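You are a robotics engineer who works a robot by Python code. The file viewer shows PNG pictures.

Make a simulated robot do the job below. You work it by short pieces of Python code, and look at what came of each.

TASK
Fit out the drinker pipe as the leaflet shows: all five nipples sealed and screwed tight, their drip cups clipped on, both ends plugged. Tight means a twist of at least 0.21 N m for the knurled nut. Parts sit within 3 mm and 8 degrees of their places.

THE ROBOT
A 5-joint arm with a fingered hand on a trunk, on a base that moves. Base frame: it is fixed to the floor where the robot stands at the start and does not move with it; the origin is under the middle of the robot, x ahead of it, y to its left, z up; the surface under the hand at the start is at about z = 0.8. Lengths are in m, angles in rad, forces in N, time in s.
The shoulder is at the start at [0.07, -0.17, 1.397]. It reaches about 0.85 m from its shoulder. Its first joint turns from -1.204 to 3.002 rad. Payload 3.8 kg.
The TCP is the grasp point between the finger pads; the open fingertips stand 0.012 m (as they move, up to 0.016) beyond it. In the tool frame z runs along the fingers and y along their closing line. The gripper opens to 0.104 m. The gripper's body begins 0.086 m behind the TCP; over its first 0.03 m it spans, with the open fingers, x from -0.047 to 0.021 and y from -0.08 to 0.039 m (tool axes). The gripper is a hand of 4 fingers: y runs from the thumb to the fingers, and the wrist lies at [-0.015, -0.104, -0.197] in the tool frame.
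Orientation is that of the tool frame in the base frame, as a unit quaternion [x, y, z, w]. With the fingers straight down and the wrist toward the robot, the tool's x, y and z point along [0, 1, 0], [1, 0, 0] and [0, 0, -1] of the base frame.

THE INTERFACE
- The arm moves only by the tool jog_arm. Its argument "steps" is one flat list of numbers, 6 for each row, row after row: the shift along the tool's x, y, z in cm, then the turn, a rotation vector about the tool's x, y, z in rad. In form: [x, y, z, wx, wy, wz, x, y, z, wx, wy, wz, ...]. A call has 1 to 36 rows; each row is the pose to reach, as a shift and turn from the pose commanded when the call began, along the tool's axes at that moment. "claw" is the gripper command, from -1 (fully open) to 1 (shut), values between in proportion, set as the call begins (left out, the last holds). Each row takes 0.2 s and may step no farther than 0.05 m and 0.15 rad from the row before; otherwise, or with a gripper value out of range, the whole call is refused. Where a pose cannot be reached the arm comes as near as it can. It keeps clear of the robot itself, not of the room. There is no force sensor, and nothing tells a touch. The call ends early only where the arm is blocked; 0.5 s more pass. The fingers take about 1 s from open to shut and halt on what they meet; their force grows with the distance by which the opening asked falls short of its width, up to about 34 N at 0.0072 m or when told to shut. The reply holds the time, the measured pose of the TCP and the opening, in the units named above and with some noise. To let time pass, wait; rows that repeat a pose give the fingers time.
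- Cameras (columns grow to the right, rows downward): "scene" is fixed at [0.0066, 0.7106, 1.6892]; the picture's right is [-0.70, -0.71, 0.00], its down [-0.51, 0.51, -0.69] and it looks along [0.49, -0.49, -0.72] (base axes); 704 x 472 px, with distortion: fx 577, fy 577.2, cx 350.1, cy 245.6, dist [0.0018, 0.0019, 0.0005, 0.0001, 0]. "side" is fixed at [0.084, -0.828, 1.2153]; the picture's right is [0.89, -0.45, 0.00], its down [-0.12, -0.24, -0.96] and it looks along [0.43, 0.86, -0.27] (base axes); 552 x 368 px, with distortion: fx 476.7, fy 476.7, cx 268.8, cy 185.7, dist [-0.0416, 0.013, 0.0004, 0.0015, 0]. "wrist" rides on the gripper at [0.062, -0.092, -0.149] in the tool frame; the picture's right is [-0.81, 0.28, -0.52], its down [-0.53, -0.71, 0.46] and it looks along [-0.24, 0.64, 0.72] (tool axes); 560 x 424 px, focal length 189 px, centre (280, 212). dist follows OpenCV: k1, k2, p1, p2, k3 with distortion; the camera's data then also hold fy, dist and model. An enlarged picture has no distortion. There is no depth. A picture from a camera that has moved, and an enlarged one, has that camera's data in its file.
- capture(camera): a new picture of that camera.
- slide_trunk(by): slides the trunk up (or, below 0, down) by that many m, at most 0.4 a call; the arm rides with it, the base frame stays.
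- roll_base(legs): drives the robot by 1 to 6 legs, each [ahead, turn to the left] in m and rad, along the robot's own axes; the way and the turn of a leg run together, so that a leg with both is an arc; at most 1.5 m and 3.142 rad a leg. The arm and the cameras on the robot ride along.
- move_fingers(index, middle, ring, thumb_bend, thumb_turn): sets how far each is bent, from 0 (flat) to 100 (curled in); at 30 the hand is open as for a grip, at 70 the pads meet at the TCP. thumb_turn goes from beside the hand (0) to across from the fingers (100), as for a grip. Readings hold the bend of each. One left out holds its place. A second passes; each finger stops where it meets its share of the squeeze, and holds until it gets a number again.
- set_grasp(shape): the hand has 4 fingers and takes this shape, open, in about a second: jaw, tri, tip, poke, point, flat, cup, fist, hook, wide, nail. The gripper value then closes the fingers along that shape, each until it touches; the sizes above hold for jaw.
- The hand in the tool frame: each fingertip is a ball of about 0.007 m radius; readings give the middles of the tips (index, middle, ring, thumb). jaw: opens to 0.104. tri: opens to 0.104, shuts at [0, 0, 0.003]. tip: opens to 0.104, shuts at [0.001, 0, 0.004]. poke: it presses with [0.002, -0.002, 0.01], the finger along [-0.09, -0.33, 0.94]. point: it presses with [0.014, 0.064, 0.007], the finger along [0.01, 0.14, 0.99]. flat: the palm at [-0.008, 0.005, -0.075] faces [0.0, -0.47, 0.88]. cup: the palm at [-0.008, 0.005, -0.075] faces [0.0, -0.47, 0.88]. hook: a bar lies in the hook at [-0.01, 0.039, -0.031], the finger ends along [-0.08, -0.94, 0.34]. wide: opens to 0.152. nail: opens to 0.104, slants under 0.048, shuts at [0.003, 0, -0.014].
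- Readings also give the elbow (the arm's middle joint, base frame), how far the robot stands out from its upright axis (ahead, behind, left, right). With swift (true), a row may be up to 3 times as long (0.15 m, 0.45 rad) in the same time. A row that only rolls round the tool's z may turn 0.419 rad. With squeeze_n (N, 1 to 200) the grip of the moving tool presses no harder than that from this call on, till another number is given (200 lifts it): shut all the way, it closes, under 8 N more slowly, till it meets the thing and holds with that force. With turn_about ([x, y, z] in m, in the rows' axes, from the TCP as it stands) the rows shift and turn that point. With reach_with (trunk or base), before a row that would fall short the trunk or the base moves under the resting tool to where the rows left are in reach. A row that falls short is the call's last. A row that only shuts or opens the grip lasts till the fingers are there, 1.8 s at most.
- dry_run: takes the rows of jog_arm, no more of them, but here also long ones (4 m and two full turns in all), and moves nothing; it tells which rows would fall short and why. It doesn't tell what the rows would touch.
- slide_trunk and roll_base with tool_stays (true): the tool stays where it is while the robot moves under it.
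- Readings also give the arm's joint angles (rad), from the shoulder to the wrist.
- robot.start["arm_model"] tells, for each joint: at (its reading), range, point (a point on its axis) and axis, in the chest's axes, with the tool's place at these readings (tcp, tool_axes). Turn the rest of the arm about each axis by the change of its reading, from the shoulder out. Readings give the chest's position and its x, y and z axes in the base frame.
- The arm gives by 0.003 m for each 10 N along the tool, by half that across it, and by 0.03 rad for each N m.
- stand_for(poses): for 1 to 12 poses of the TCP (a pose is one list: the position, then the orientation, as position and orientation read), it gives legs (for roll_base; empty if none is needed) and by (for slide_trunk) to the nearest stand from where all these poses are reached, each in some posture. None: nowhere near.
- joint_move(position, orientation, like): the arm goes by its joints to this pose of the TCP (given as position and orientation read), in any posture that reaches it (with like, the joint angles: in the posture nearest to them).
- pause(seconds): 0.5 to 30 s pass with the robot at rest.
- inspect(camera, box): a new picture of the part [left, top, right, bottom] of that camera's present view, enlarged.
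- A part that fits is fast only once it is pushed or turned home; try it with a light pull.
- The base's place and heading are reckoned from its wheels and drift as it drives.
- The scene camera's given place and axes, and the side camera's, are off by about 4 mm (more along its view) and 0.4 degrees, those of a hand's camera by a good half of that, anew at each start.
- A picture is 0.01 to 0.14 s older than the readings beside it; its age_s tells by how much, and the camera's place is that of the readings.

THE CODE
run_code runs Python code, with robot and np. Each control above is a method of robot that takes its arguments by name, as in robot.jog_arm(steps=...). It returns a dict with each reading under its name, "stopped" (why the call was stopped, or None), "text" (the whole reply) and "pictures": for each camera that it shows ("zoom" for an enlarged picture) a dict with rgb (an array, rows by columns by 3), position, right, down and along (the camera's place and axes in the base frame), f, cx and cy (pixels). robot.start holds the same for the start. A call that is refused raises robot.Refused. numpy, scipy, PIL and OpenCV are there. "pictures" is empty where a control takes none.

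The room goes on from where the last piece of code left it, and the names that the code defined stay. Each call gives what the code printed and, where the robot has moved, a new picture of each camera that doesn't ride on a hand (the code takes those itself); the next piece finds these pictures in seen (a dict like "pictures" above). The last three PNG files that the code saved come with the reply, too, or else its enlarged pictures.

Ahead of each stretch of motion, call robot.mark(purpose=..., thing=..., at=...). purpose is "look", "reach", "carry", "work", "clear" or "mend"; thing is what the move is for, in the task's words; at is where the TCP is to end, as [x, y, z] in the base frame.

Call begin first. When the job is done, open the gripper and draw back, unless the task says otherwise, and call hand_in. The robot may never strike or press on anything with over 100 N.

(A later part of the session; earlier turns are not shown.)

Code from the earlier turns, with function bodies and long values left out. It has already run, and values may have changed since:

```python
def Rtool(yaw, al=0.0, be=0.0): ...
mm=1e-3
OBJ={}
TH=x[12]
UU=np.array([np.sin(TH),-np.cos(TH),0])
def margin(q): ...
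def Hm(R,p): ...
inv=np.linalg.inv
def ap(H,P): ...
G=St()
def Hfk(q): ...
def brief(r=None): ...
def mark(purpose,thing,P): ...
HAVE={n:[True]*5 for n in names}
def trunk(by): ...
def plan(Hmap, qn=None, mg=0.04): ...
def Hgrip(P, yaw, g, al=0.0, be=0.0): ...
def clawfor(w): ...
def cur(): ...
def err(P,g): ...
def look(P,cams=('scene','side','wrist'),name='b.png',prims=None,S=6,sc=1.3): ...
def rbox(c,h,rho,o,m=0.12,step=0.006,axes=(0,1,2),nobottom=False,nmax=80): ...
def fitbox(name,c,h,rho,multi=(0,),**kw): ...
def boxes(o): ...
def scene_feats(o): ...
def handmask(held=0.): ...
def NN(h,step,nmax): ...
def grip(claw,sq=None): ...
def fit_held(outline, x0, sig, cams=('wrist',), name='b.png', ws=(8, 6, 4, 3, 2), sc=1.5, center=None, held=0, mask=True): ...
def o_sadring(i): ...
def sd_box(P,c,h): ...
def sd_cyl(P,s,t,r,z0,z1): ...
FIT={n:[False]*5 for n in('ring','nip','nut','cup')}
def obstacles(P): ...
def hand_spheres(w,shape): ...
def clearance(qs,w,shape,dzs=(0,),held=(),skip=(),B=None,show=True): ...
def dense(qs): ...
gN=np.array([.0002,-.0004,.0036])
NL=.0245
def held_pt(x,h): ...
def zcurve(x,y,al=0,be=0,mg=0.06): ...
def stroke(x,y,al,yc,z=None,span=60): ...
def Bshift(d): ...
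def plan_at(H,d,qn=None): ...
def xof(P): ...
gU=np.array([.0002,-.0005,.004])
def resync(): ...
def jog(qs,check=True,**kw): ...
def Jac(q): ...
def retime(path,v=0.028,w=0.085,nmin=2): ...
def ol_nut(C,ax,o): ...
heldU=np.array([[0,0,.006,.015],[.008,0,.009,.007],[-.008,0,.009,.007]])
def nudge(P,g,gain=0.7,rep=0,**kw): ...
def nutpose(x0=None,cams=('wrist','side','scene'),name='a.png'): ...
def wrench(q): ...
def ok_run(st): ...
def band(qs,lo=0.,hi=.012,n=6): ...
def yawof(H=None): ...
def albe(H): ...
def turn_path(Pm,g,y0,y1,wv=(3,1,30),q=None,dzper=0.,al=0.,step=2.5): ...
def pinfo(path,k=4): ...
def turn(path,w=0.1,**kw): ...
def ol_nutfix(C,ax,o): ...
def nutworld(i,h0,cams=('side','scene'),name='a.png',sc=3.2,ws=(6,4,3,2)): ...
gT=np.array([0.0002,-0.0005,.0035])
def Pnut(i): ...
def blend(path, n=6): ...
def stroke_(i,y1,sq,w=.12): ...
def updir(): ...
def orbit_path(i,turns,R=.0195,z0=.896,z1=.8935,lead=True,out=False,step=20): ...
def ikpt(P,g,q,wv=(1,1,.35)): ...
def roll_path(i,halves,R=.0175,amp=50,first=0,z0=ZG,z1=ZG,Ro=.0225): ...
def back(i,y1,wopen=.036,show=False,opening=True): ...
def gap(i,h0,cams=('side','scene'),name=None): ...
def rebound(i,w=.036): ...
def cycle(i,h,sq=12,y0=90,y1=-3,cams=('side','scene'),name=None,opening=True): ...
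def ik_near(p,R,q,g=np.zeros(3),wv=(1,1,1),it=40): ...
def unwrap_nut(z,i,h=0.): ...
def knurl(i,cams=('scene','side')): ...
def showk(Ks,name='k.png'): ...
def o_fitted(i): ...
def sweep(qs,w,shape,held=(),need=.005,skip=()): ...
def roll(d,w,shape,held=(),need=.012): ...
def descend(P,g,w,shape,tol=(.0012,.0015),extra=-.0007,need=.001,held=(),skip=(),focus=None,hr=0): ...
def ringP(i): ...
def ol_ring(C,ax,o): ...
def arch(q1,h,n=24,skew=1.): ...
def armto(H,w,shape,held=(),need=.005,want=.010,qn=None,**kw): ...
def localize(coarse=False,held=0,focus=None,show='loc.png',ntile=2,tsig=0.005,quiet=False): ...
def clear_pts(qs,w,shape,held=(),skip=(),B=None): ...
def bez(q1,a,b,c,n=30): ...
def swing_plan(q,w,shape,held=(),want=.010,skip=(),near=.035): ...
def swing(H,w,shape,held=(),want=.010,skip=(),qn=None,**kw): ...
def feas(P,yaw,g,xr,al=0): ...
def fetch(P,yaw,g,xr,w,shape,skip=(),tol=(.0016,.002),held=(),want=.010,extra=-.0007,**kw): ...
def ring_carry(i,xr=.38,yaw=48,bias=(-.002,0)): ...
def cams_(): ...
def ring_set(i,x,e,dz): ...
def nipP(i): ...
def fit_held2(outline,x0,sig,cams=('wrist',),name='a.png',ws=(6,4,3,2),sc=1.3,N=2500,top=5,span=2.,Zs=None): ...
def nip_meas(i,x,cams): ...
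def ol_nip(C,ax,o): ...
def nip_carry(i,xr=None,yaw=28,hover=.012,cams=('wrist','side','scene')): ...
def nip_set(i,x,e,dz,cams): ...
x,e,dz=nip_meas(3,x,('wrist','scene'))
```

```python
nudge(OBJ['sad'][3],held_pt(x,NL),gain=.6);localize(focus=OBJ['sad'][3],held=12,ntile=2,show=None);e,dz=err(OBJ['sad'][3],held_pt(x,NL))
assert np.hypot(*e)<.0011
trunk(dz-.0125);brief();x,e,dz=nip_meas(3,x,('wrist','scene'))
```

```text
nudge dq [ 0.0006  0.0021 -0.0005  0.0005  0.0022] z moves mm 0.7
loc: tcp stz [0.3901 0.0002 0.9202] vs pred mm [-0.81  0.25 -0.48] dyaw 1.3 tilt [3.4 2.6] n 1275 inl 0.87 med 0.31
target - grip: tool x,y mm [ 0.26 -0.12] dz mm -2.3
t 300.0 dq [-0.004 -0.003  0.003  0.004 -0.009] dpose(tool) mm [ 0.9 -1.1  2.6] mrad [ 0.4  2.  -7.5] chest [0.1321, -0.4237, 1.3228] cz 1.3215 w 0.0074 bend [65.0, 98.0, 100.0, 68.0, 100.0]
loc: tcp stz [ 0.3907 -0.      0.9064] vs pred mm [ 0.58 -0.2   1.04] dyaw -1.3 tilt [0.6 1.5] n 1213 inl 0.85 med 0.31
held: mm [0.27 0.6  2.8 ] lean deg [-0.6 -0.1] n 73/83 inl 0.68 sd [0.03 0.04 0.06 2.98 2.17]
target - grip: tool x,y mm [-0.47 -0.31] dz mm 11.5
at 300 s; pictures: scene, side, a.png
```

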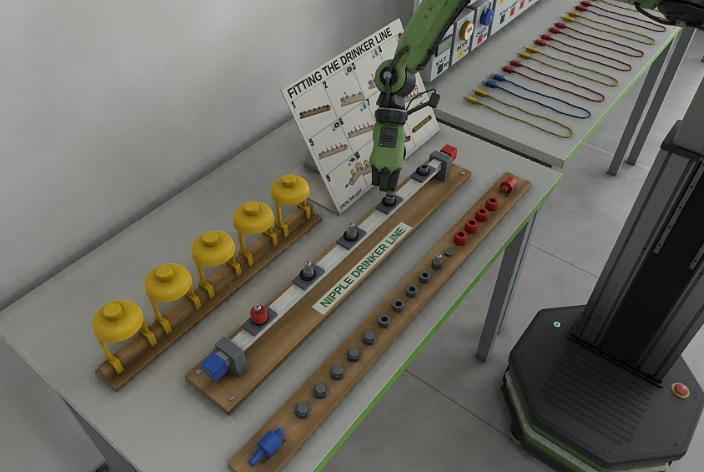

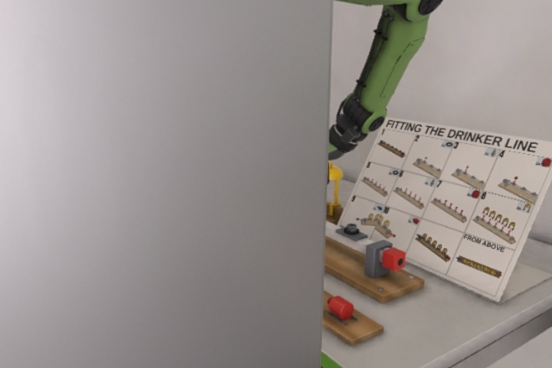

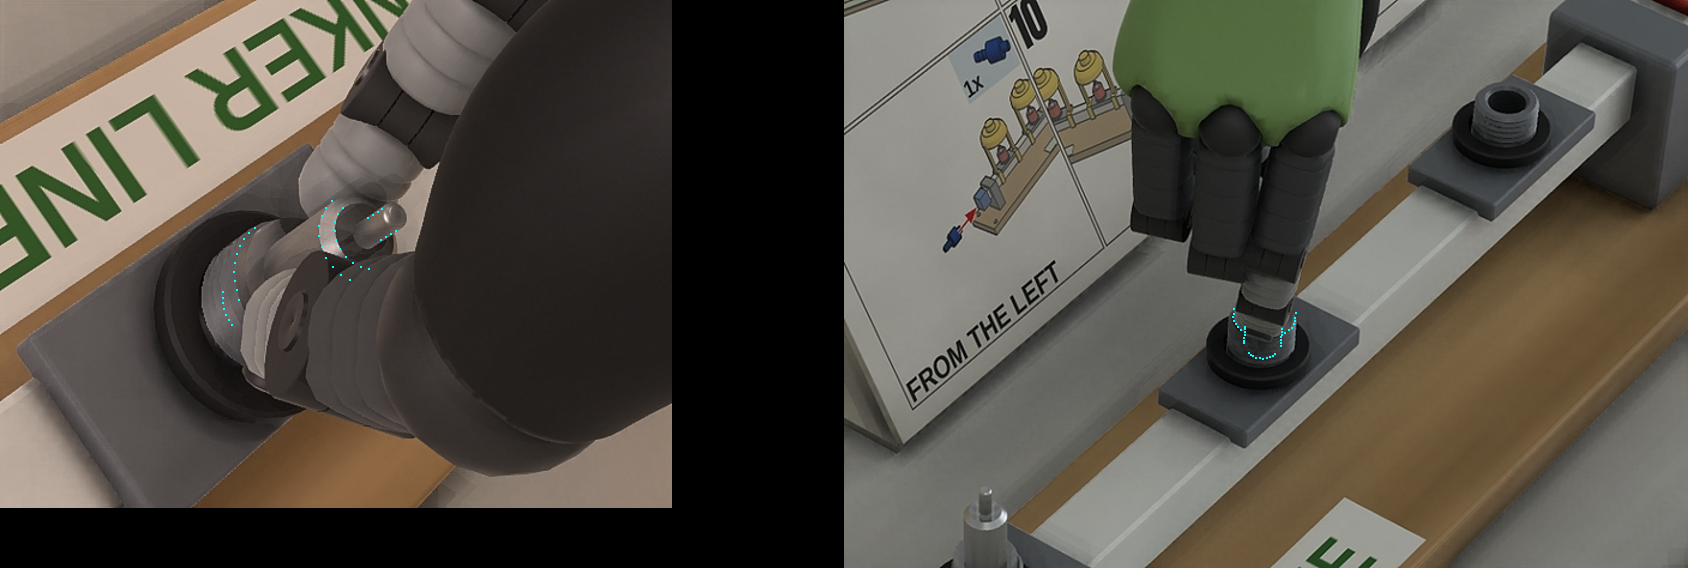

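```python
mark('clear','nipple 4',cur()[:3,3])
grip(clawfor(.030));FIT['nip'][3]=True
look(OBJ['sad'][3]+[0,0,.005],cams_(),name='a.png')
P=nipP(4);mark('reach','nipple 5',P+[0,0,.004])
e,dz=fetch(P+.0005*UU,28,gN,xof(P),.030,'tip',skip=('nipT4',),tol=(.0011,.002));brief()
look(P,('scene','wrist'),name='b.png')
```

```text
grip t 301.5 w 0.0288 bend [58.0, 94.0, 95.0, 59.0, 100.0] tips [[0.0, 0.0219, 0.0042], [-0.0073, -0.0019, -0.0488], [-0.0243, -0.007, -0.0561], [-0.0004, -0.0226, 0.0033]]
drive 0 dz -0.0929
swing (0.08, 0, 0.4) rows 10 slack 0.6 clear 7.4 sad3 start 8.0 max tilt 3.3
loc: tcp stz [ 0.3506 -0.1489  0.9307] vs pred mm [-1.41  0.95 -1.22] dyaw -1.8 tilt [0.1 5.6] n 911 inl 0.75 med 0.44
target - grip: tool x,y mm [ 1.49 -0.79] dz mm -91.6
nudge dq [-0.0009 -0.0029  0.004  -0.0042 -0.003 ] z moves mm -0.8
clearance [('nipT3', 11.7, 0), ('tray0', 17.8, 0), ('table', 27.8, 0)]
loc: tcp stz [ 0.3513 -0.1492  0.8389] vs pred mm [-0.49  0.44  0.5 ] dyaw 1.1 tilt [-1.5  5.9] n 522 inl 0.77 med 0.41
target - grip: tool x,y mm [ 0.85 -0.34] dz mm 0.2
t 306.1 dq [-0.006  0.002  0.     0.006 -0.003] dpose(tool) mm [ 1.2 -1.8  0.8] mrad [ 4.2  4.6 -6.7] chest [0.1318, -0.4232, 1.2292] cz 1.2299 w 0.0289 bend [58.0, 93.0, 95.0, 59.0, 100.0]
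at 306 s; pictures: scene, side, a.png, b.png
```

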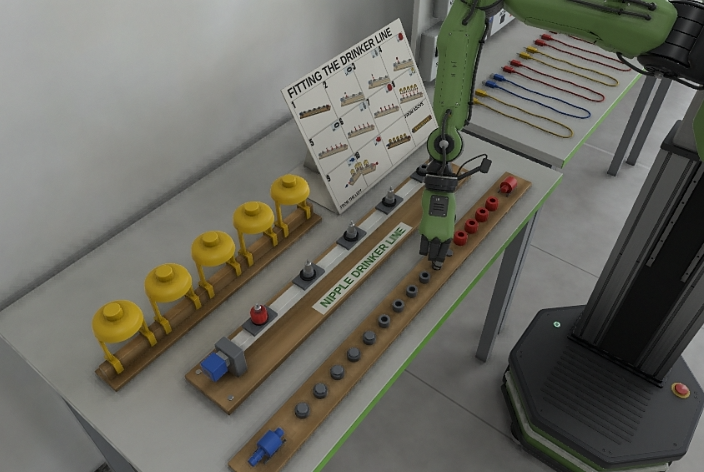

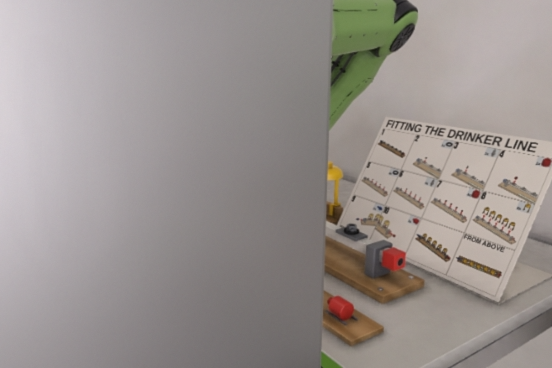

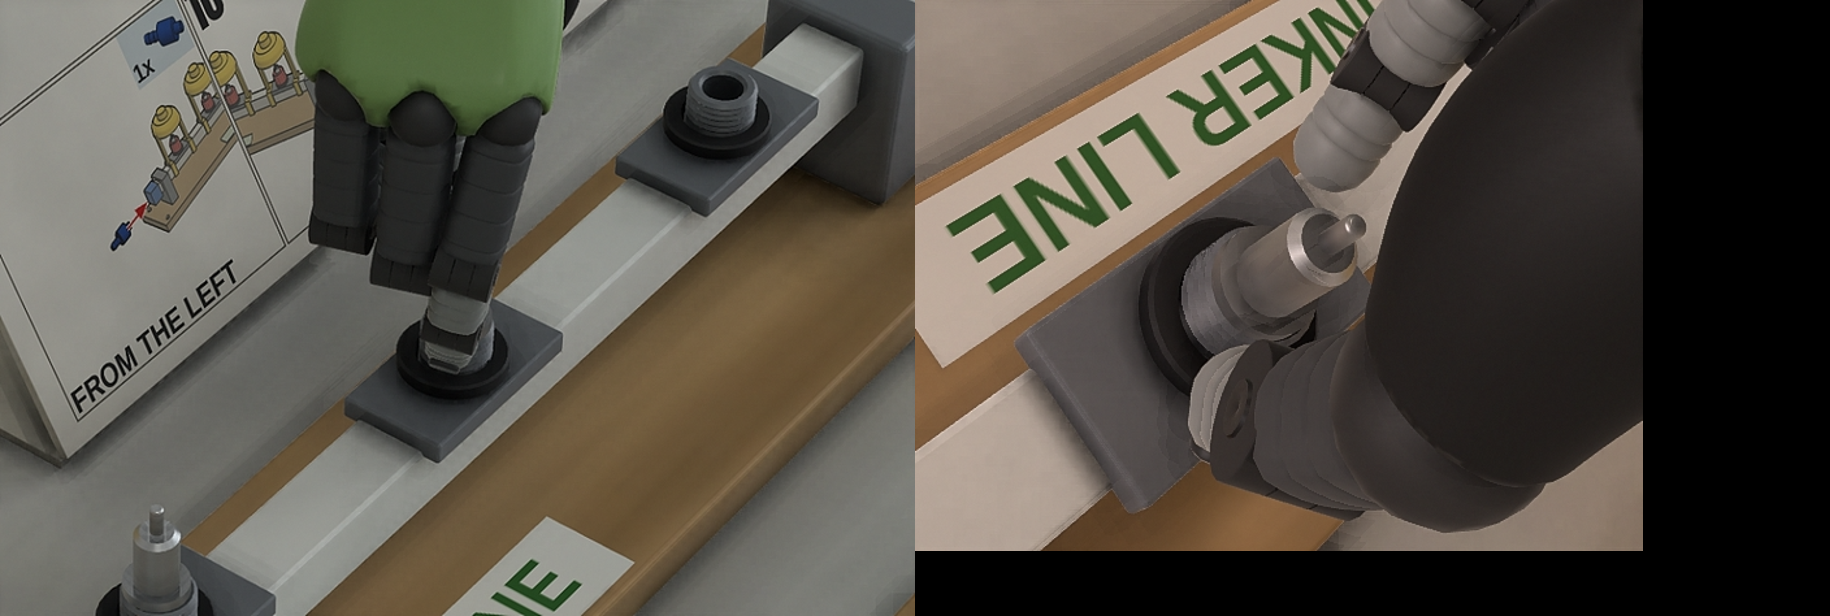

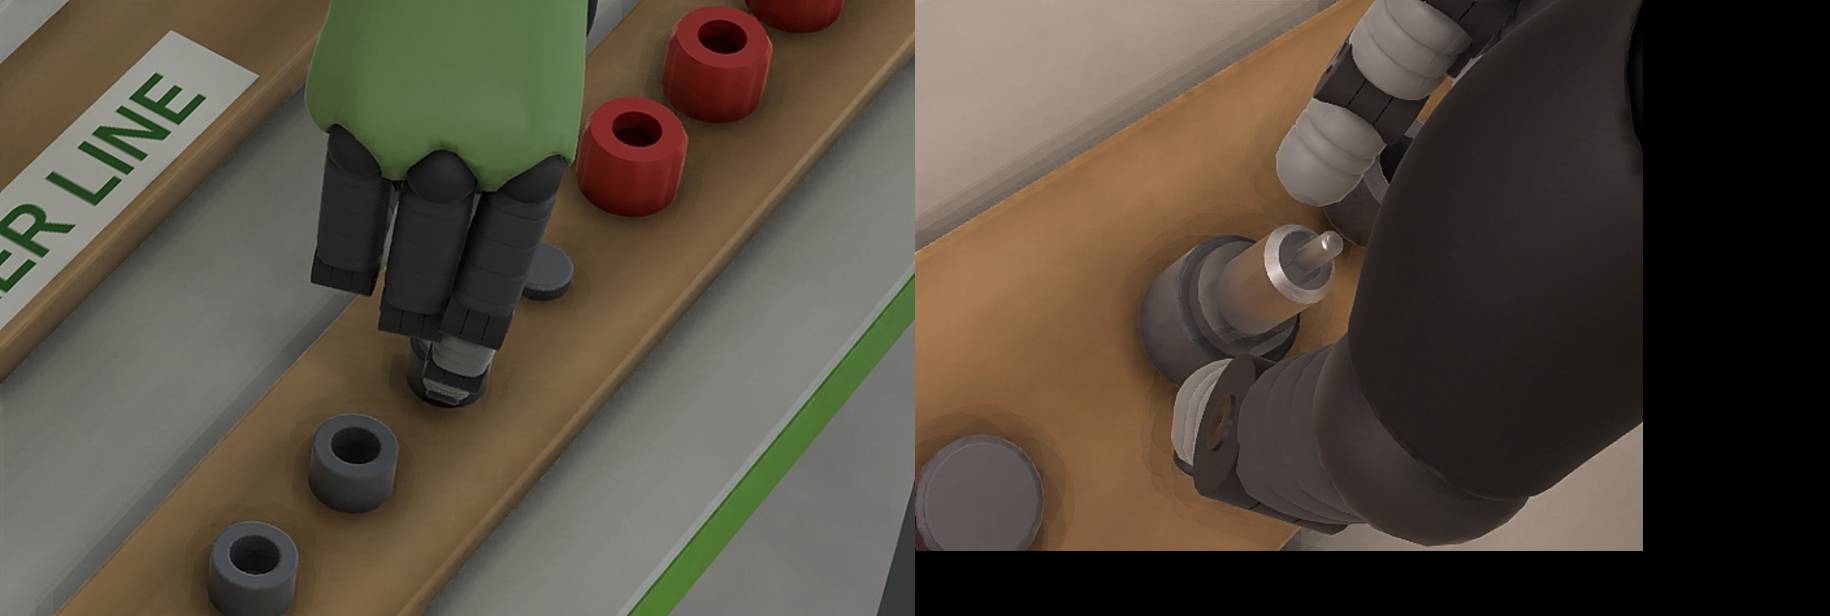

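```python
def stroke_study(i,xr,yaw,y0=90,y1=-3):
    B=G.B;q_=G.q
    try:
        G.B=Bshift(xof(OBJ['sad'][i])-xr);r=plan(Hgrip(OBJ['sad'][i]*[1,1,0]+[0,0,.897],yaw,gT))
        if r is None: return None
        G.B=Hm(np.eye(3),[0,0,r[1]])@G.B;Bi=inv(G.B);out={}
        for ys in(np.arange(yaw,y0+12,2.5),np.arange(yaw,y1-25,-2.5)):
            q=r[0]
            for yw in ys:
                q,er,ep=ik_near(ap(Bi,OBJ['sad'][i]*[1,1,0]+[0,0,.8935]),Bi[:3,:3]@Rtool(TH+np.pi/2+np.radians(yw)),q,gT,(10,1,30))
                if ep>2e-4 or margin(q)<.02: break
                out[yw]=(np.round(albe(G.B@Hfk(q)),1),round(float(margin(q)),2))
        ks=sorted(out);return 'cz %.3f'%(G.cz+r[1]),[(k,tuple(map(float,out[k][0])),out[k][1]) for k in ks[::8]+[ks[-1]]]
    finally: G.B=B
for xr,yaw in((.335,48),(.36,48),(.38,48),(.38,40),(.40,40)): print(xr,yaw,stroke_study(4,xr,yaw))
def nutP(i): return OBJ['nut'][i]-[0,0,.0085]
for xr in(.28,.3,.32,.34): print(xr,[(y,feas(nutP(4),y,gU,xr)) for y in(30,40,48)])
```

```text
0.335 48 ('cz 1.317', [(np.float64(-27.0), (53.3, 0.3), 0.51), (np.float64(-7.0), (29.4, 0.1), 0.3), (np.float64(13.0), (15.9, 0.0), 0.21), (np.float64(33.0), (5.8, -0.0), 0.16), (np.float64(53.0), (-3.5, 0.0), 0.13), (np.float64(73.0), (-15.1, 0.3), 0.12), (np.float64(90.5), (-33.4, 2.9), 0.17)])
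0.36 48 ('cz 1.297', [(np.float64(-27.0), (53.9, 0.3), 0.53), (np.float64(-7.0), (29.5, 0.1), 0.32), (np.float64(13.0), (16.0, -0.0), 0.23), (np.float64(33.0), (5.8, -0.0), 0.18), (np.float64(53.0), (-3.4, 0.0), 0.15), (np.float64(73.0), (-14.8, 0.3), 0.15), (np.float64(93.0), (-32.7, 3.7), 0.18), (np.float64(93.0), (-32.7, 3.7), 0.18)])
0.38 48 ('cz 1.280', [(np.float64(-27.0), (54.4, 0.3), 0.54), (np.float64(-7.0), (29.7, 0.1), 0.33), (np.float64(13.0), (16.1, -0.0), 0.25), (np.float64(33.0), (6.0, -0.0), 0.2), (np.float64(53.0), (-3.4, 0.0), 0.18), (np.float64(73.0), (-14.6, 0.3), 0.17), (np.float64(93.0), (-33.8, 3.3), 0.22), (np.float64(93.0), (-33.8, 3.3), 0.22)])
0.38 40 ('cz 1.292', [(np.float64(-27.5), (49.8, 0.4), 0.51), (np.float64(-7.5), (26.1, 0.1), 0.31), (np.float64(12.5), (12.8, -0.0), 0.24), (np.float64(32.5), (2.5, -0.0), 0.2), (np.float64(52.5), (-7.4, 0.1), 0.19), (np.float64(72.5), (-20.8, 0.4), 0.21), (np.float64(90.0), (-44.3, 3.6), 0.31)])
0.4 40 ('cz 1.274', [(np.float64(-27.5), (49.9, 0.4), 0.52), (np.float64(-7.5), (26.2, 0.1), 0.33), (np.float64(12.5), (13.0, -0.0), 0.26), (np.float64(32.5), (2.6, -0.0), 0.22), (np.float64(52.5), (-7.3, 0.1), 0.21), (np.float64(72.5), (-20.6, 0.3), 0.23), (np.float64(92.5), (-42.4, 5.0), 0.31), (np.float64(92.5), (-42.4, 5.0), 0.31)])
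0.28 [(30, (0.13, 1.306)), (40, (0.09, 1.301)), (48, (0.07, 1.296))]
0.3 [(30, (0.15, 1.294)), (40, (0.12, 1.29)), (48, (0.09, 1.285))]
0.32 [(30, (0.17, 1.281)), (40, (0.14, 1.277)), (48, (0.12, 1.273))]
0.34 [(30, (0.19, 1.268)), (40, (0.16, 1.264)), (48, (0.15, 1.26))]
at 306 s; pictures: none, as the robot has not moved
```

```python
x,e,dz=nip_carry(4,xr=.385,cams=('wrist','scene'))
```

```text
grip t 307.8 w 0.0059 bend [66.0, 97.0, 99.0, 67.0, 100.0] tips [[0.0011, 0.0105, 0.0037], [-0.0089, -0.0027, -0.053], [-0.0249, -0.0067, -0.0615], [0.0, -0.0114, 0.0031]]
drive -0.14373153581482132 dz 0.09246817777127901
base s,t,h [ 0.9111 -0.5226 91.0523] [0.1525, -0.5639, 1.72]
loc: tcp stz [ 0.494  -0.1481  0.9422] vs pred mm [ 0.2  -0.21 -1.18] dyaw -1.3 tilt [1.6 5.3] n 899 inl 0.83 med 0.31
held: mm [ 0.71 -1.18  2.15] lean deg [ 1.1 -0.6] n 43/45 inl 0.77 sd [0.18 0.3  0.52 3.02 2.87]
swing (0, 0, 1) rows 7 slack 1.2 clear 6.9 sad4 start 83.2 max tilt 0.2
t 313.4 dq [-0.007  0.003 -0.001  0.009 -0.   ] dpose(tool) mm [ 3.3 -2.4  1.7] mrad [ 6.1  9.1 -6.7] chest [0.1542, -0.565, 1.3331] cz 1.3344 w 0.0076 bend [68.0, 100.0, 100.0, 66.0, 100.0]
loc: tcp stz [ 0.5207 -0.0012  0.9286] vs pred mm [ 2.39 -0.79  1.18] dyaw -0.3 tilt [ 4.2 10.4] n 1683 inl 0.87 med 0.30
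held: mm [ 0.9  -1.56  1.46] lean deg [ 0.7 -0.4] n 76/83 inl 0.64 sd [0.03 0.05 0.07 2.79 2.1 ]
target - grip: tool x,y mm [-2.22  2.02] dz mm -12.1
at 313 s; pictures: scene, side, b.png, a.png
```

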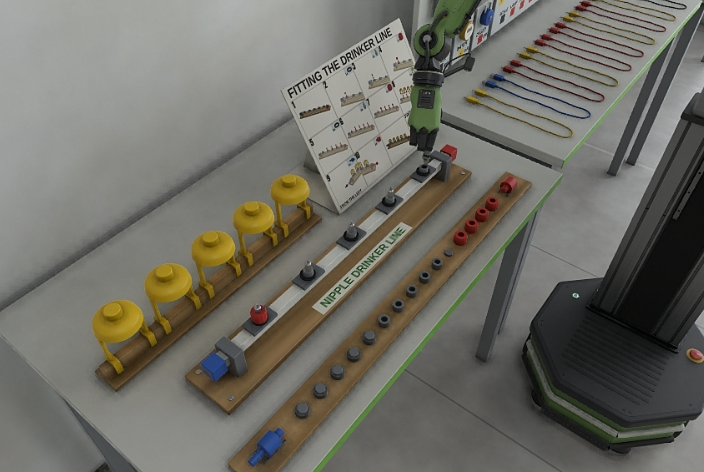

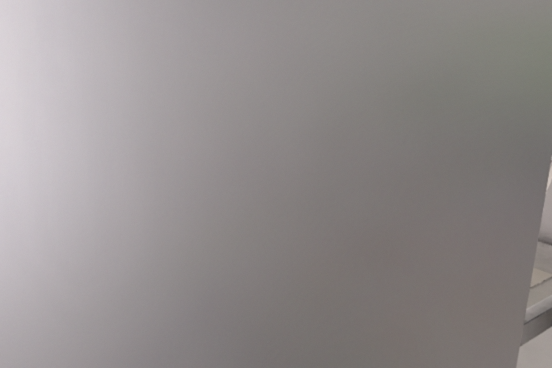

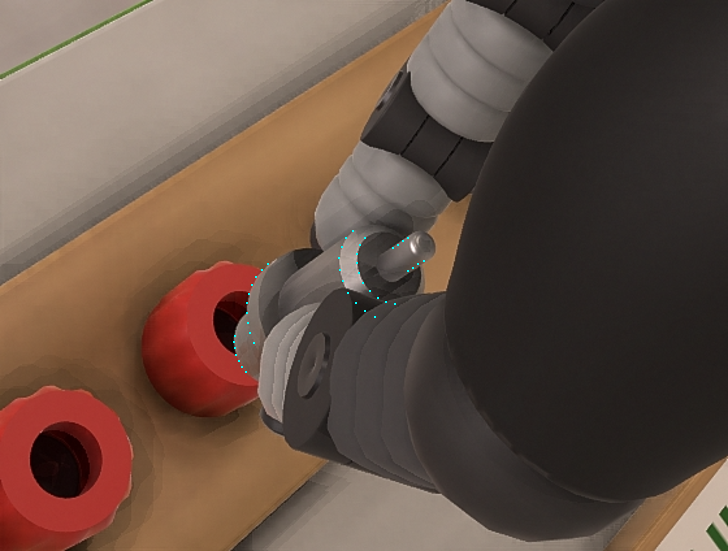

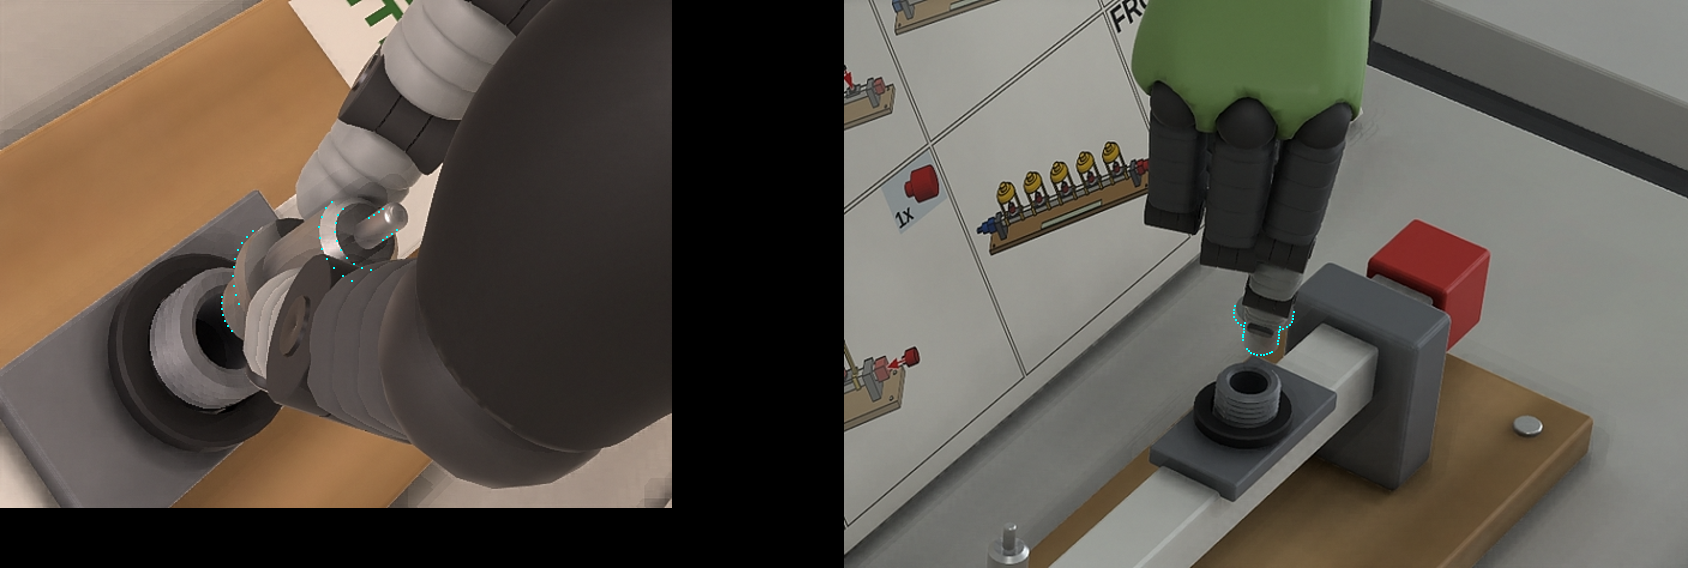

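```python
Ps=OBJ['sad'][4];nudge(Ps,held_pt(x,NL),gain=.75);x,e,dz=nip_meas(4,x,('wrist','scene'))
if np.hypot(*e)<.0009:
    trunk(dz-.0128);brief();x,e,dz=nip_meas(4,x,('wrist','scene'))
```

```text
nudge dq [ 0.0016  0.0055 -0.0042  0.0044  0.0057] z moves mm 2.1
loc: tcp stz [ 0.5182 -0.0005  0.9305] vs pred mm [-0.37 -0.07 -0.21] dyaw -0.6 tilt [ 1.4 10.4] n 1697 inl 0.87 med 0.30
held: mm [ 0.9  -1.54  1.48] lean deg [ 0.5 -0.3] n 79/83 inl 0.67 sd [0.04 0.05 0.07 2.95 2.11]
target - grip: tool x,y mm [-0.43  0.06] dz mm -14.0
t 314.8 dq [-0.007  0.005 -0.005  0.011  0.001] dpose(tool) mm [ 1.  -1.1  1.6] mrad [ 4.8  6.8 -6.7] chest [0.1536, -0.5652, 1.3065] cz 1.3076 w 0.0078 bend [68.0, 100.0, 100.0, 66.0, 100.0]
loc: tcp stz [0.5179 0.0006 0.9044] vs pred mm [-0.32  1.12  0.72] dyaw 0.1 tilt [3.1 9.5] n 1778 inl 0.86 med 0.31
held: mm [ 0.85 -1.1   1.87] lean deg [-2.6  0.1] n 75/83 inl 0.71 sd [0.03 0.05 0.07 2.89 1.92]
target - grip: tool x,y mm [ 0.56 -1.51] dz mm 12.5
at 315 s; pictures: scene, side, a.png
```

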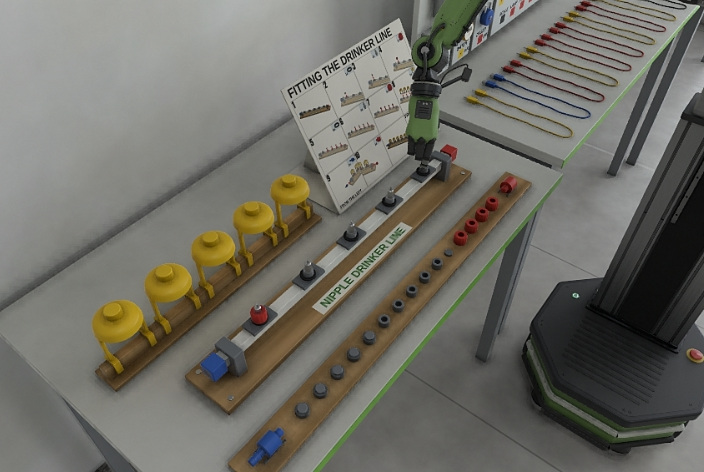

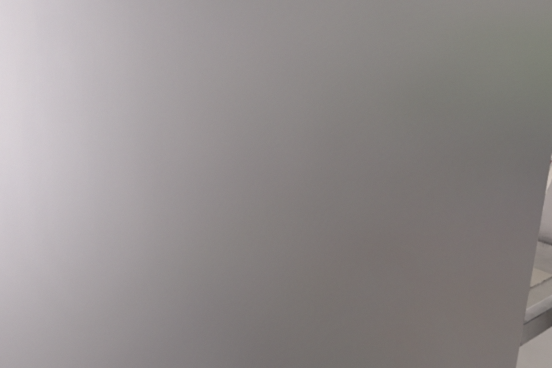

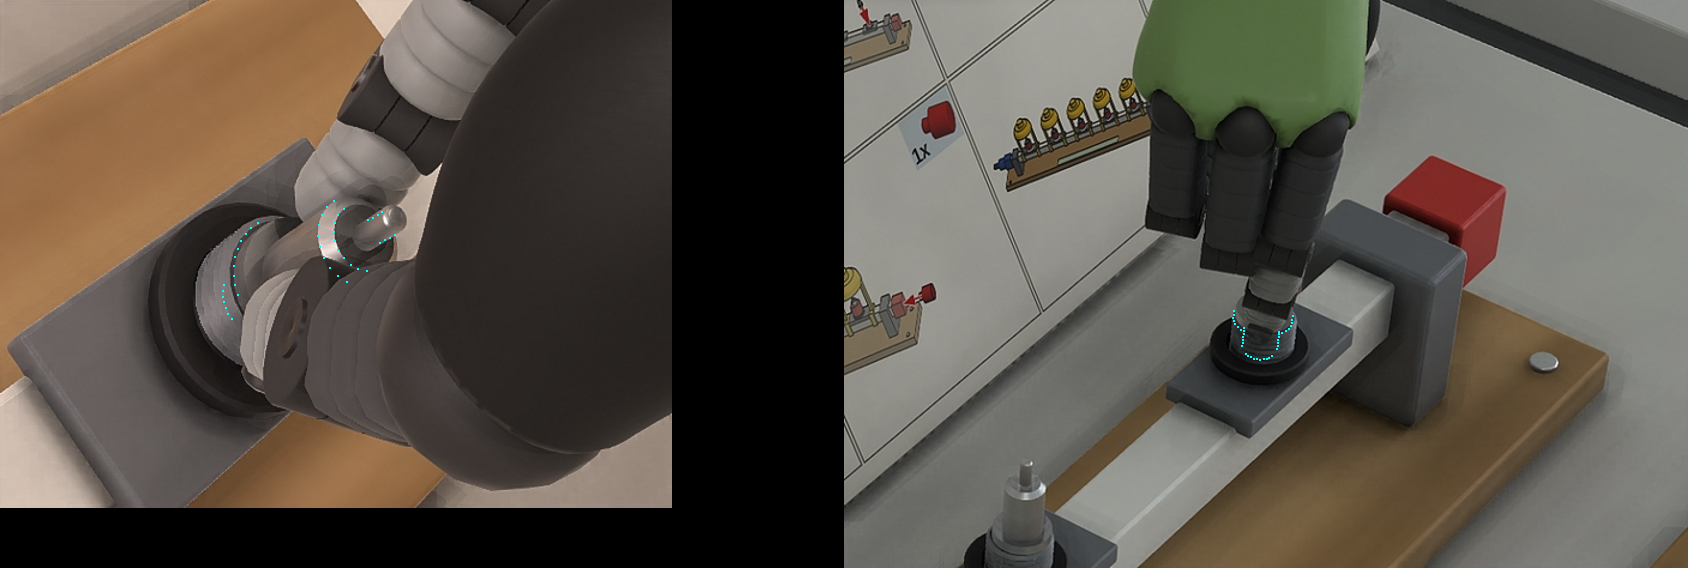

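```python
mark('clear','nipple 5',cur()[:3,3])
grip(clawfor(.038));FIT['nip'][4]=True
look(OBJ['sad'][4]+[0,0,.005],cams_(),name='a.png')
P=nutP(4);mark('reach','knurled nut 5',P+[0,0,.004])
e,dz=fetch(P+.0003*UU,42,gU,xof(P),.038,'tip',skip=('nutT4',),tol=(.0011,.002));brief()
look(P,('scene','wrist'),name='b.png')
```

```text
grip t 316.3 w 0.0395 bend [55.0, 93.0, 95.0, 55.0, 100.0] tips [[0.0006, 0.0264, 0.0034], [-0.0098, -0.0037, -0.0476], [-0.025, -0.0059, -0.0559], [-0.0004, -0.0268, 0.0029]]
drive 0 dz -0.0357
swing (0.03, 0, 1) rows 9 slack 0.8 clear 10.0 sad4 start 10.4 max tilt 1.8
loc: tcp stz [ 0.5812 -0.1504  0.8575] vs pred mm [-0.44 -0.41 -2.63] dyaw 2.8 tilt [0.1 3.5] n 465 inl 0.80 med 0.36
target - grip: tool x,y mm [ 0.02 -0.6 ] dz mm -33.0
clearance [('tray0', 3.3, 0), ('nutT3', 8.9, 0), ('table', 13.3, 0)]
loc: tcp stz [ 0.5802 -0.1503  0.8232] vs pred mm [-1.06  0.11 -0.56] dyaw -0.6 tilt [3.9 4.6] n 300 inl 0.81 med 0.33
target - grip: tool x,y mm [ 0.79 -1.32] dz mm 1.3
t 319.4 dq [-0.009  0.004 -0.001  0.005 -0.003] dpose(tool) mm [ 2.  -1.   0.7] mrad [ 5.7  5.2 -6.8] chest [0.1541, -0.5648, 1.2722] cz 1.2739 w 0.0395 bend [55.0, 93.0, 95.0, 55.0, 100.0]
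at 319 s; pictures: scene, side, a.png, b.png
```

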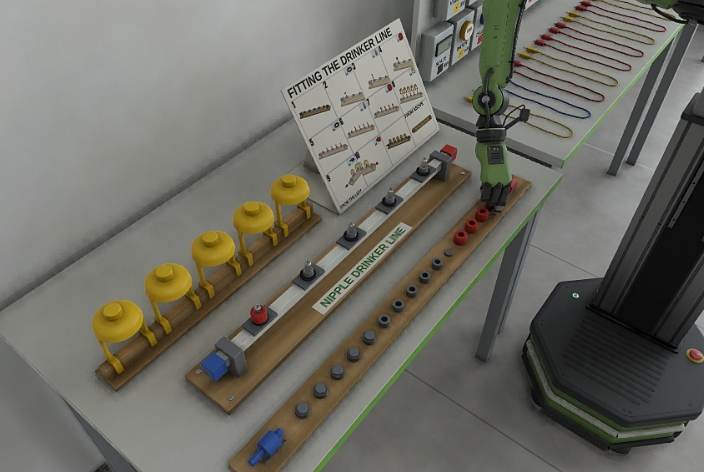

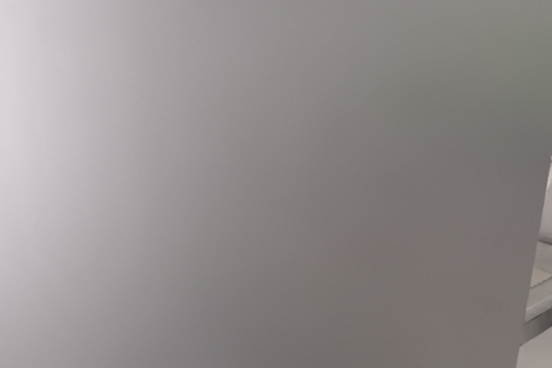

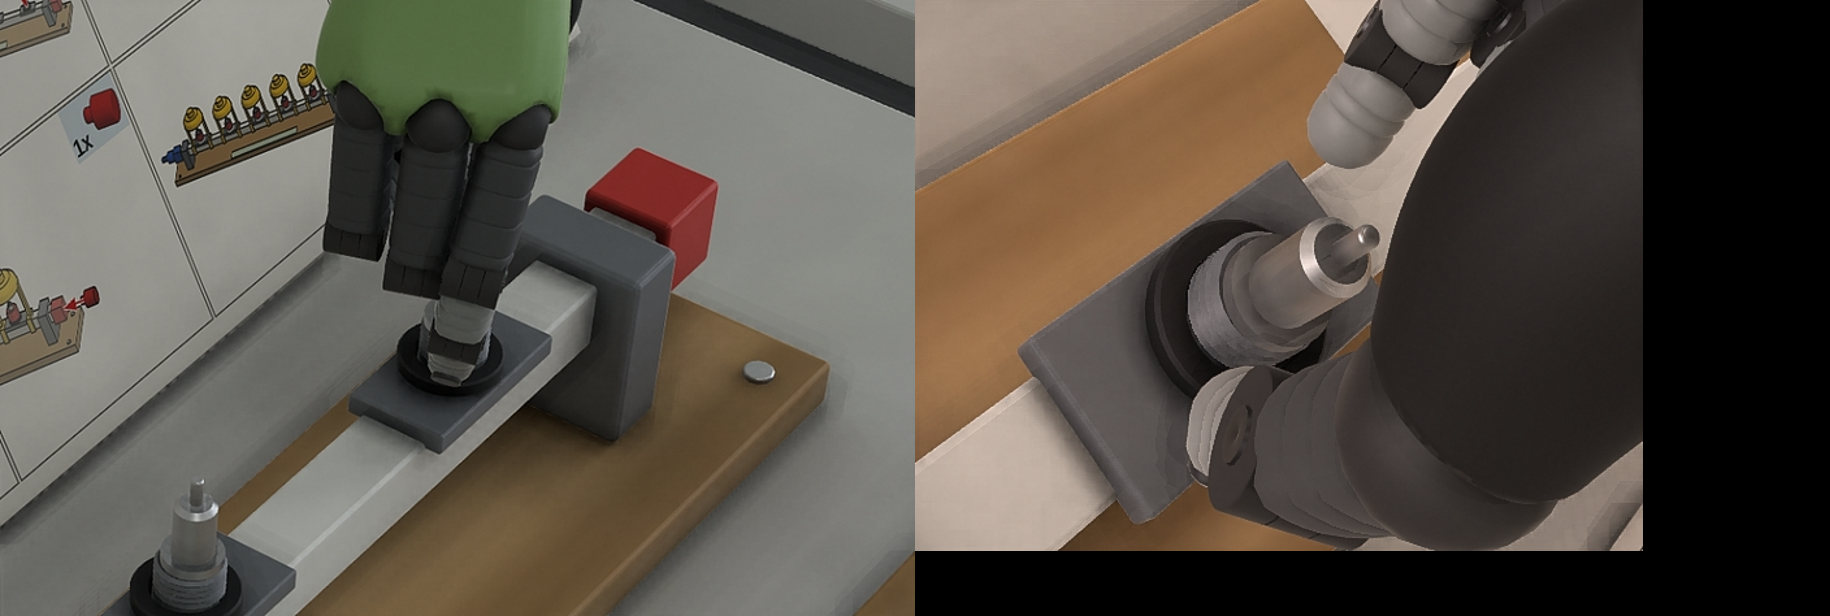

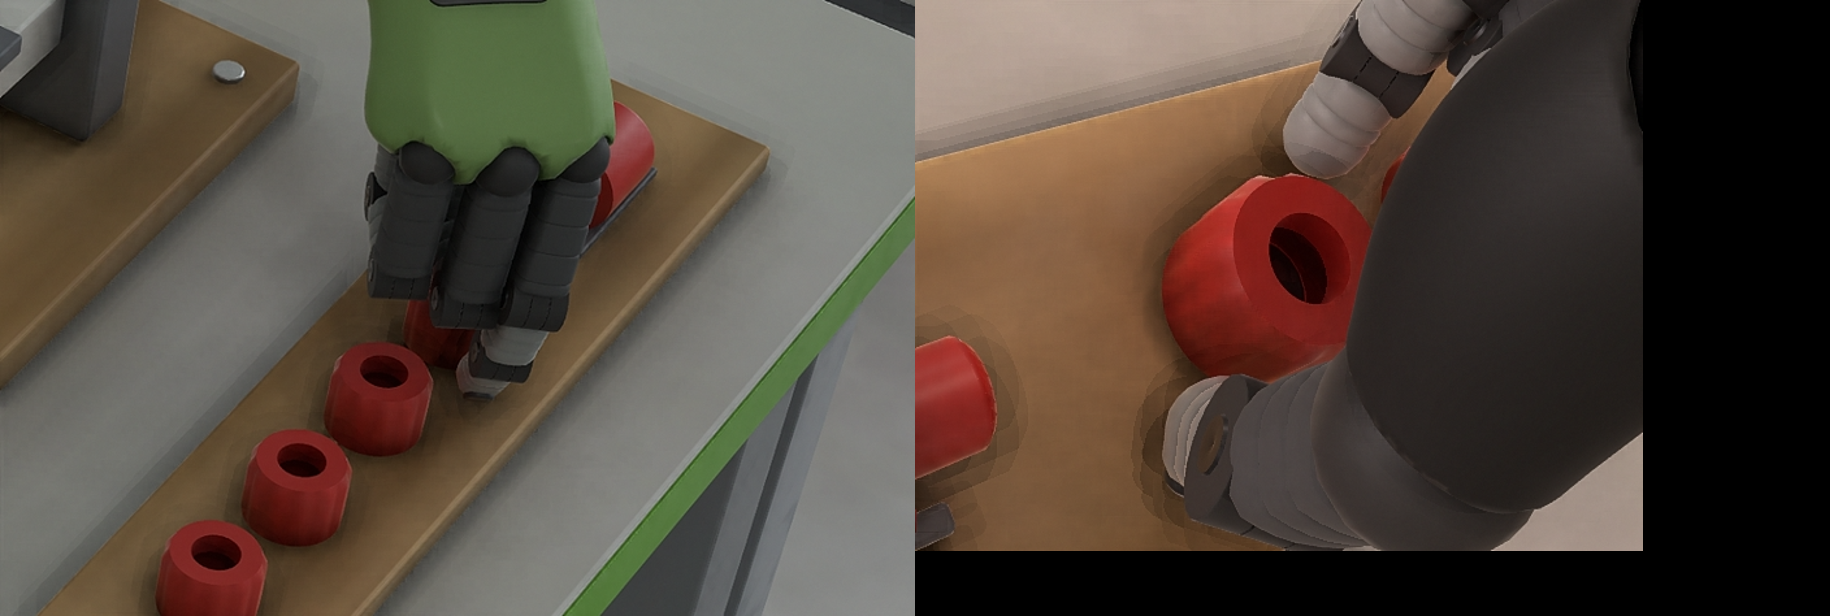

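```python
def Pu2(i): return OBJ['sad'][i]*[1,1,0]+[0,0,.902]
def nut_meas(i,x,cams=('wrist',)):
    localize(focus=OBJ['sad'][i],held=24,ntile=2,show=None)
    x=fit_held2(ol_nut,x,[.0007,.0007,.0006,.02,.02],cams,sc=1.3,top=3);e,dz=err(Pu2(i),held_pt(x,.008));dz+=-.008
    print('nut origin above the stub-top level by %.1f mm'%(-dz/mm))
    return x,e,dz
def nut_carry(i,xr=None,yaw=48,hover=.038,cams=('wrist',)):
    grip(1,8);HAVE['nut'][i]=False;g=ap(inv(cur()),nutP(i));x0=np.r_[.0004,0,g[2]-.001,0,0]
    Ps=Pu2(i);mark('carry','knurled nut %d'%(i+1),Ps-[0,0,.002])
    d=0 if xr is None else xof(Ps)-xr;q,dz=plan_at(Hgrip(Ps,yaw,x0[:3]),d);print('drive',d,'dz',dz)
    trunk(max(dz+hover,.062 if d else .034))
    roll(d,.024,'tip',heldU,need=.008)
    localize(coarse=abs(d)>.004,held=24,ntile=3,show=None,tsig=.003)
    x=fit_held2(ol_nut,x0,[.001,.0012,.0008,.03,.03],('wrist',),name='b.png')
    assert np.abs(x[3:]).max()<.1
    swing(Hgrip(Ps,yaw,held_pt(x,.004)),.024,'tip',heldU);brief()
    return nut_meas(i,x,cams)
x,e,dz=nut_carry(4)
```

```text
grip t 320.9 w 0.0266 bend [61.0, 96.0, 98.0, 60.0, 100.0] tips [[0.0008, 0.0188, 0.0039], [-0.0075, -0.004, -0.0531], [-0.0255, -0.0069, -0.0597], [0.0003, -0.019, 0.001]]
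drive 0 dz 0.008412295659077931
loc: tcp stz [ 0.5818 -0.1501  0.8711] vs pred mm [1.61 0.11 1.41] dyaw -0.5 tilt [1.6 0.9] n 334 inl 0.77 med 0.31
held: mm [ 0.94 -0.72  2.23] lean deg [-1.1  0.8] n 52/54 inl 0.92 sd [0.07 0.13 0.21 3.55 2.45]
swing (0, 0.04, 1) rows 9 slack 1.2 clear 8.5 sad4 start 33.1 max tilt 2.1
t 324.1 dq [-0.006  0.002 -0.003  0.007 -0.001] dpose(tool) mm [ 3.2 -1.   2. ] mrad [ 0.9  6.7 -3.9] chest [0.1535, -0.5643, 1.32] cz 1.3203 w 0.0251 bend [61.0, 100.0, 100.0, 61.0, 100.0]
loc: tcp stz [ 0.5187 -0.0005  0.9478] vs pred mm [-0.08 -0.65  0.28] dyaw -3.8 tilt [1.9 6.8] n 1111 inl 0.87 med 0.28
held: mm [ 1.57 -0.63  2.41] lean deg [-1.   1.3] n 51/54 inl 0.86 sd [0.08 0.15 0.23 3.8  2.51]
target - grip: tool x,y mm [-1.18 -0.65] dz mm -35.4
nut origin above the stub-top level by 43.4 mm
at 324 s; pictures: scene, side, b.png, a.png
```

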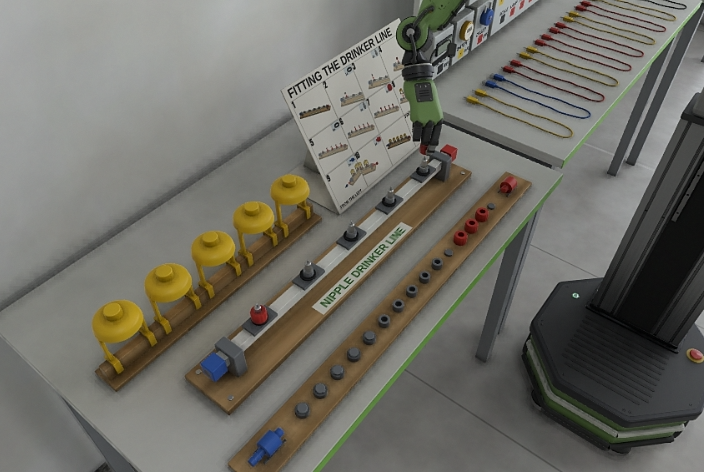

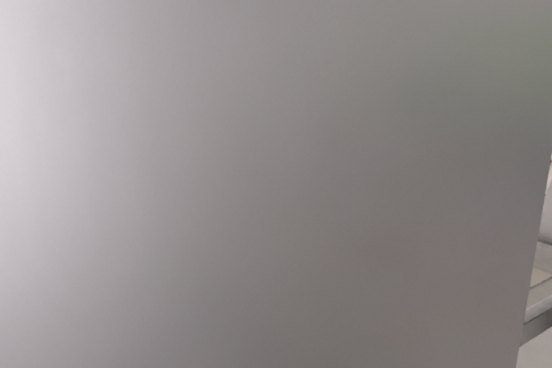

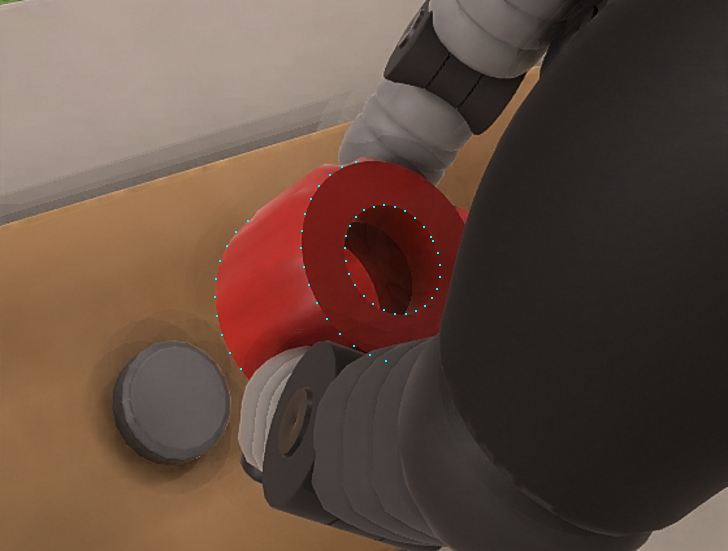

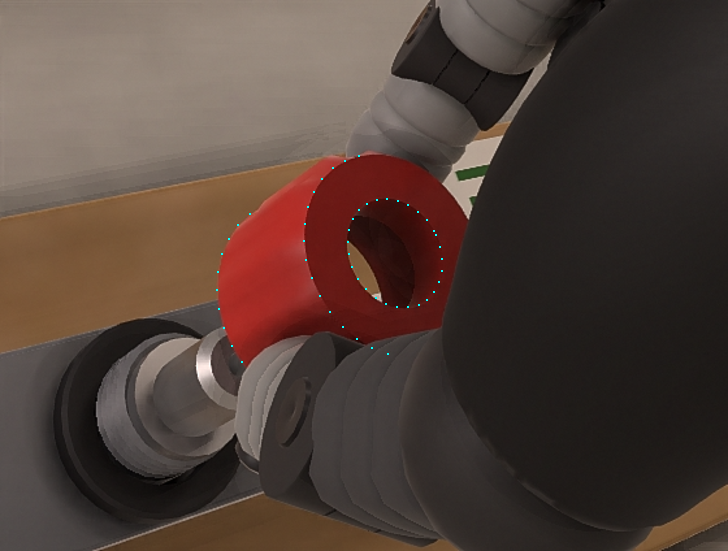

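```python
nudge(Pu2(4),held_pt(x,.004),gain=.7);x,e,dz=nut_meas(4,x)
if np.hypot(*e)<.0011:
    trunk(dz-.0045);brief();x,e,dz=nut_meas(4,x)
```

```text
nudge dq [ 0.0004  0.0007 -0.0036  0.0037  0.0008] z moves mm 0.8
loc: tcp stz [0.5189 0.0002 0.9484] vs pred mm [ 0.45 -0.12 -0.08] dyaw -1.0 tilt [2.2 5.4] n 964 inl 0.86 med 0.31
held: mm [ 1.63 -0.78  2.19] lean deg [-1.2  1.2] n 50/54 inl 0.92 sd [0.07 0.14 0.22 3.92 2.56]
target - grip: tool x,y mm [-0.89  0.08] dz mm -36.3
nut origin above the stub-top level by 44.3 mm
t 326.1 dq [-0.006  0.004  0.001  0.001 -0.002] dpose(tool) mm [ 0.8 -2.6  1. ] mrad [ 2.1  5.4 -4.2] chest [0.1523, -0.565, 1.2707] cz 1.2716 w 0.0259 bend [62.0, 100.0, 100.0, 61.0, 100.0]
loc: tcp stz [0.5187 0.0004 0.9005] vs pred mm [-0.27  0.16  0.81] dyaw -1.1 tilt [-2.2  4.5] n 832 inl 0.84 med 0.32
held: mm [ 1.68 -0.98  2.25] lean deg [-0.4  0. ] n 46/54 inl 0.89 sd [0.1  0.19 0.33 3.6  2.45]
target - grip: tool x,y mm [-0.43  0.36] dz mm 11.8
nut origin above the stub-top level by -3.8 mm
at 326 s; pictures: scene, side, a.png
```

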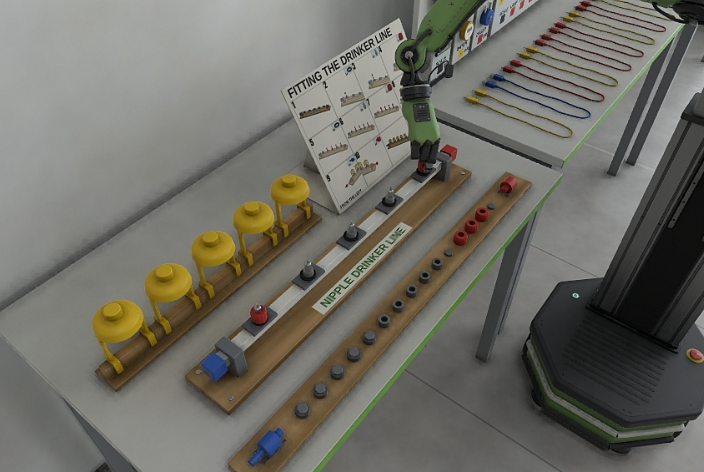

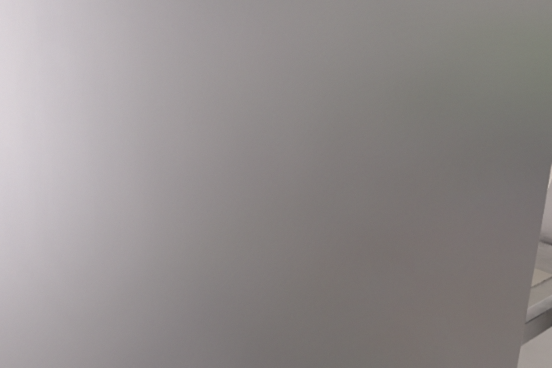

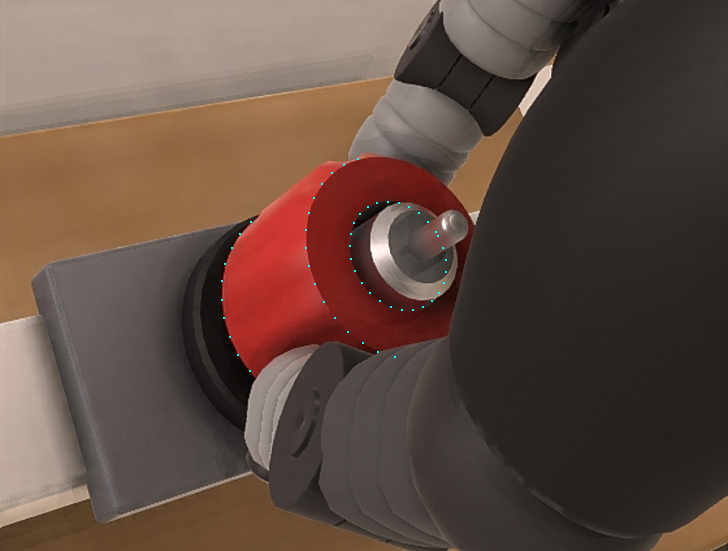

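```python
def first_stroke(i,x,press=.0017,y1=-3):
    g=np.array([(x[0]+.0004)/2,x[1],.0032]);P0_=ap(cur(),g);y0=yawof();n=int(abs(y1-y0)/2.5)+1;q=G.q;path=[];Bi=inv(G.B)
    for k,yw in enumerate(np.linspace(y0,y1,n+1)):
        q,er,ep=ik_near(ap(Bi,P0_-[0,0,press*min(1,(k+1)/2)+.003*(y0-yw)/360]),Bi[:3,:3]@Rtool(TH+np.pi/2+np.radians(yw)),q,g,(10,1,30));assert ep<2e-4 and margin(q)>.02;path.append(q)
    assert clearance(path[::2],.028,'tip',skip=('sad%d'%i,))>.002
    turn(path)
q=G.q;pth=turn_path(OBJ['sad'][4]*[1,1,0]+[0,0,.893],gT,yawof(),90,wv=(10,1,30))[::-1]+turn_path(OBJ['sad'][4]*[1,1,0]+[0,0,.893],gT,yawof(),-3,wv=(10,1,30))
clearance(pth,.036,'tip',skip=('sad4',));c=clearance(pth,.036,'tip',skip=('sad4','plate4','pipe'))
cl,nm=clear_pts(pth,.036,'tip',skip=[k for k in obstacles(np.zeros((1,3))) if k!='leaflet']);print('leaflet',cl.min())
assert cl.min()>.02
mark('work','knurled nut 5',cur()[:3,3]-[0,0,.006])
first_stroke(4,x);brief();FIT['nut'][4]=False
localize(focus=OBJ['sad'][4],held=24,ntile=2,show=None)
h=gap(4,5.7,('scene','wrist'),name='a.png')
```

```text
clearance [('plate4', 9.4, 20), ('pipe', 14.3, 25), ('brR0', 33.7, 37)]
clearance [('brR0', 33.7, 37), ('plate3', 60.5, 34), ('skR0', 62.4, 37)]
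leaflet 0.07760895568450542
clearance [('plate4', 11.1, 10), ('pipe', 16.0, 10), ('brR0', 38.2, 10)]
t 329.0 dq [-0.008  0.008 -0.002  0.009  0.002] dpose(tool) mm [ 0.4 -2.6 -0.8] mrad [11.7 -0.9 -4.5] chest [0.1529, -0.5655, 1.2697] cz 1.2716 w 0.0241 bend [62.0, 100.0, 100.0, 61.0, 100.0]
loc: tcp stz [0.5195 0.0031 0.8975] vs pred mm [ 0.28  0.27 -0.07] dyaw 6.2 tilt [1.  5.8] n 2757 inl 0.82 med 0.34
gap 5 [('scene', 5.45, 4.4), ('wrist', 5.05, 2.9)]
at 329 s; pictures: scene, side, a.png
```

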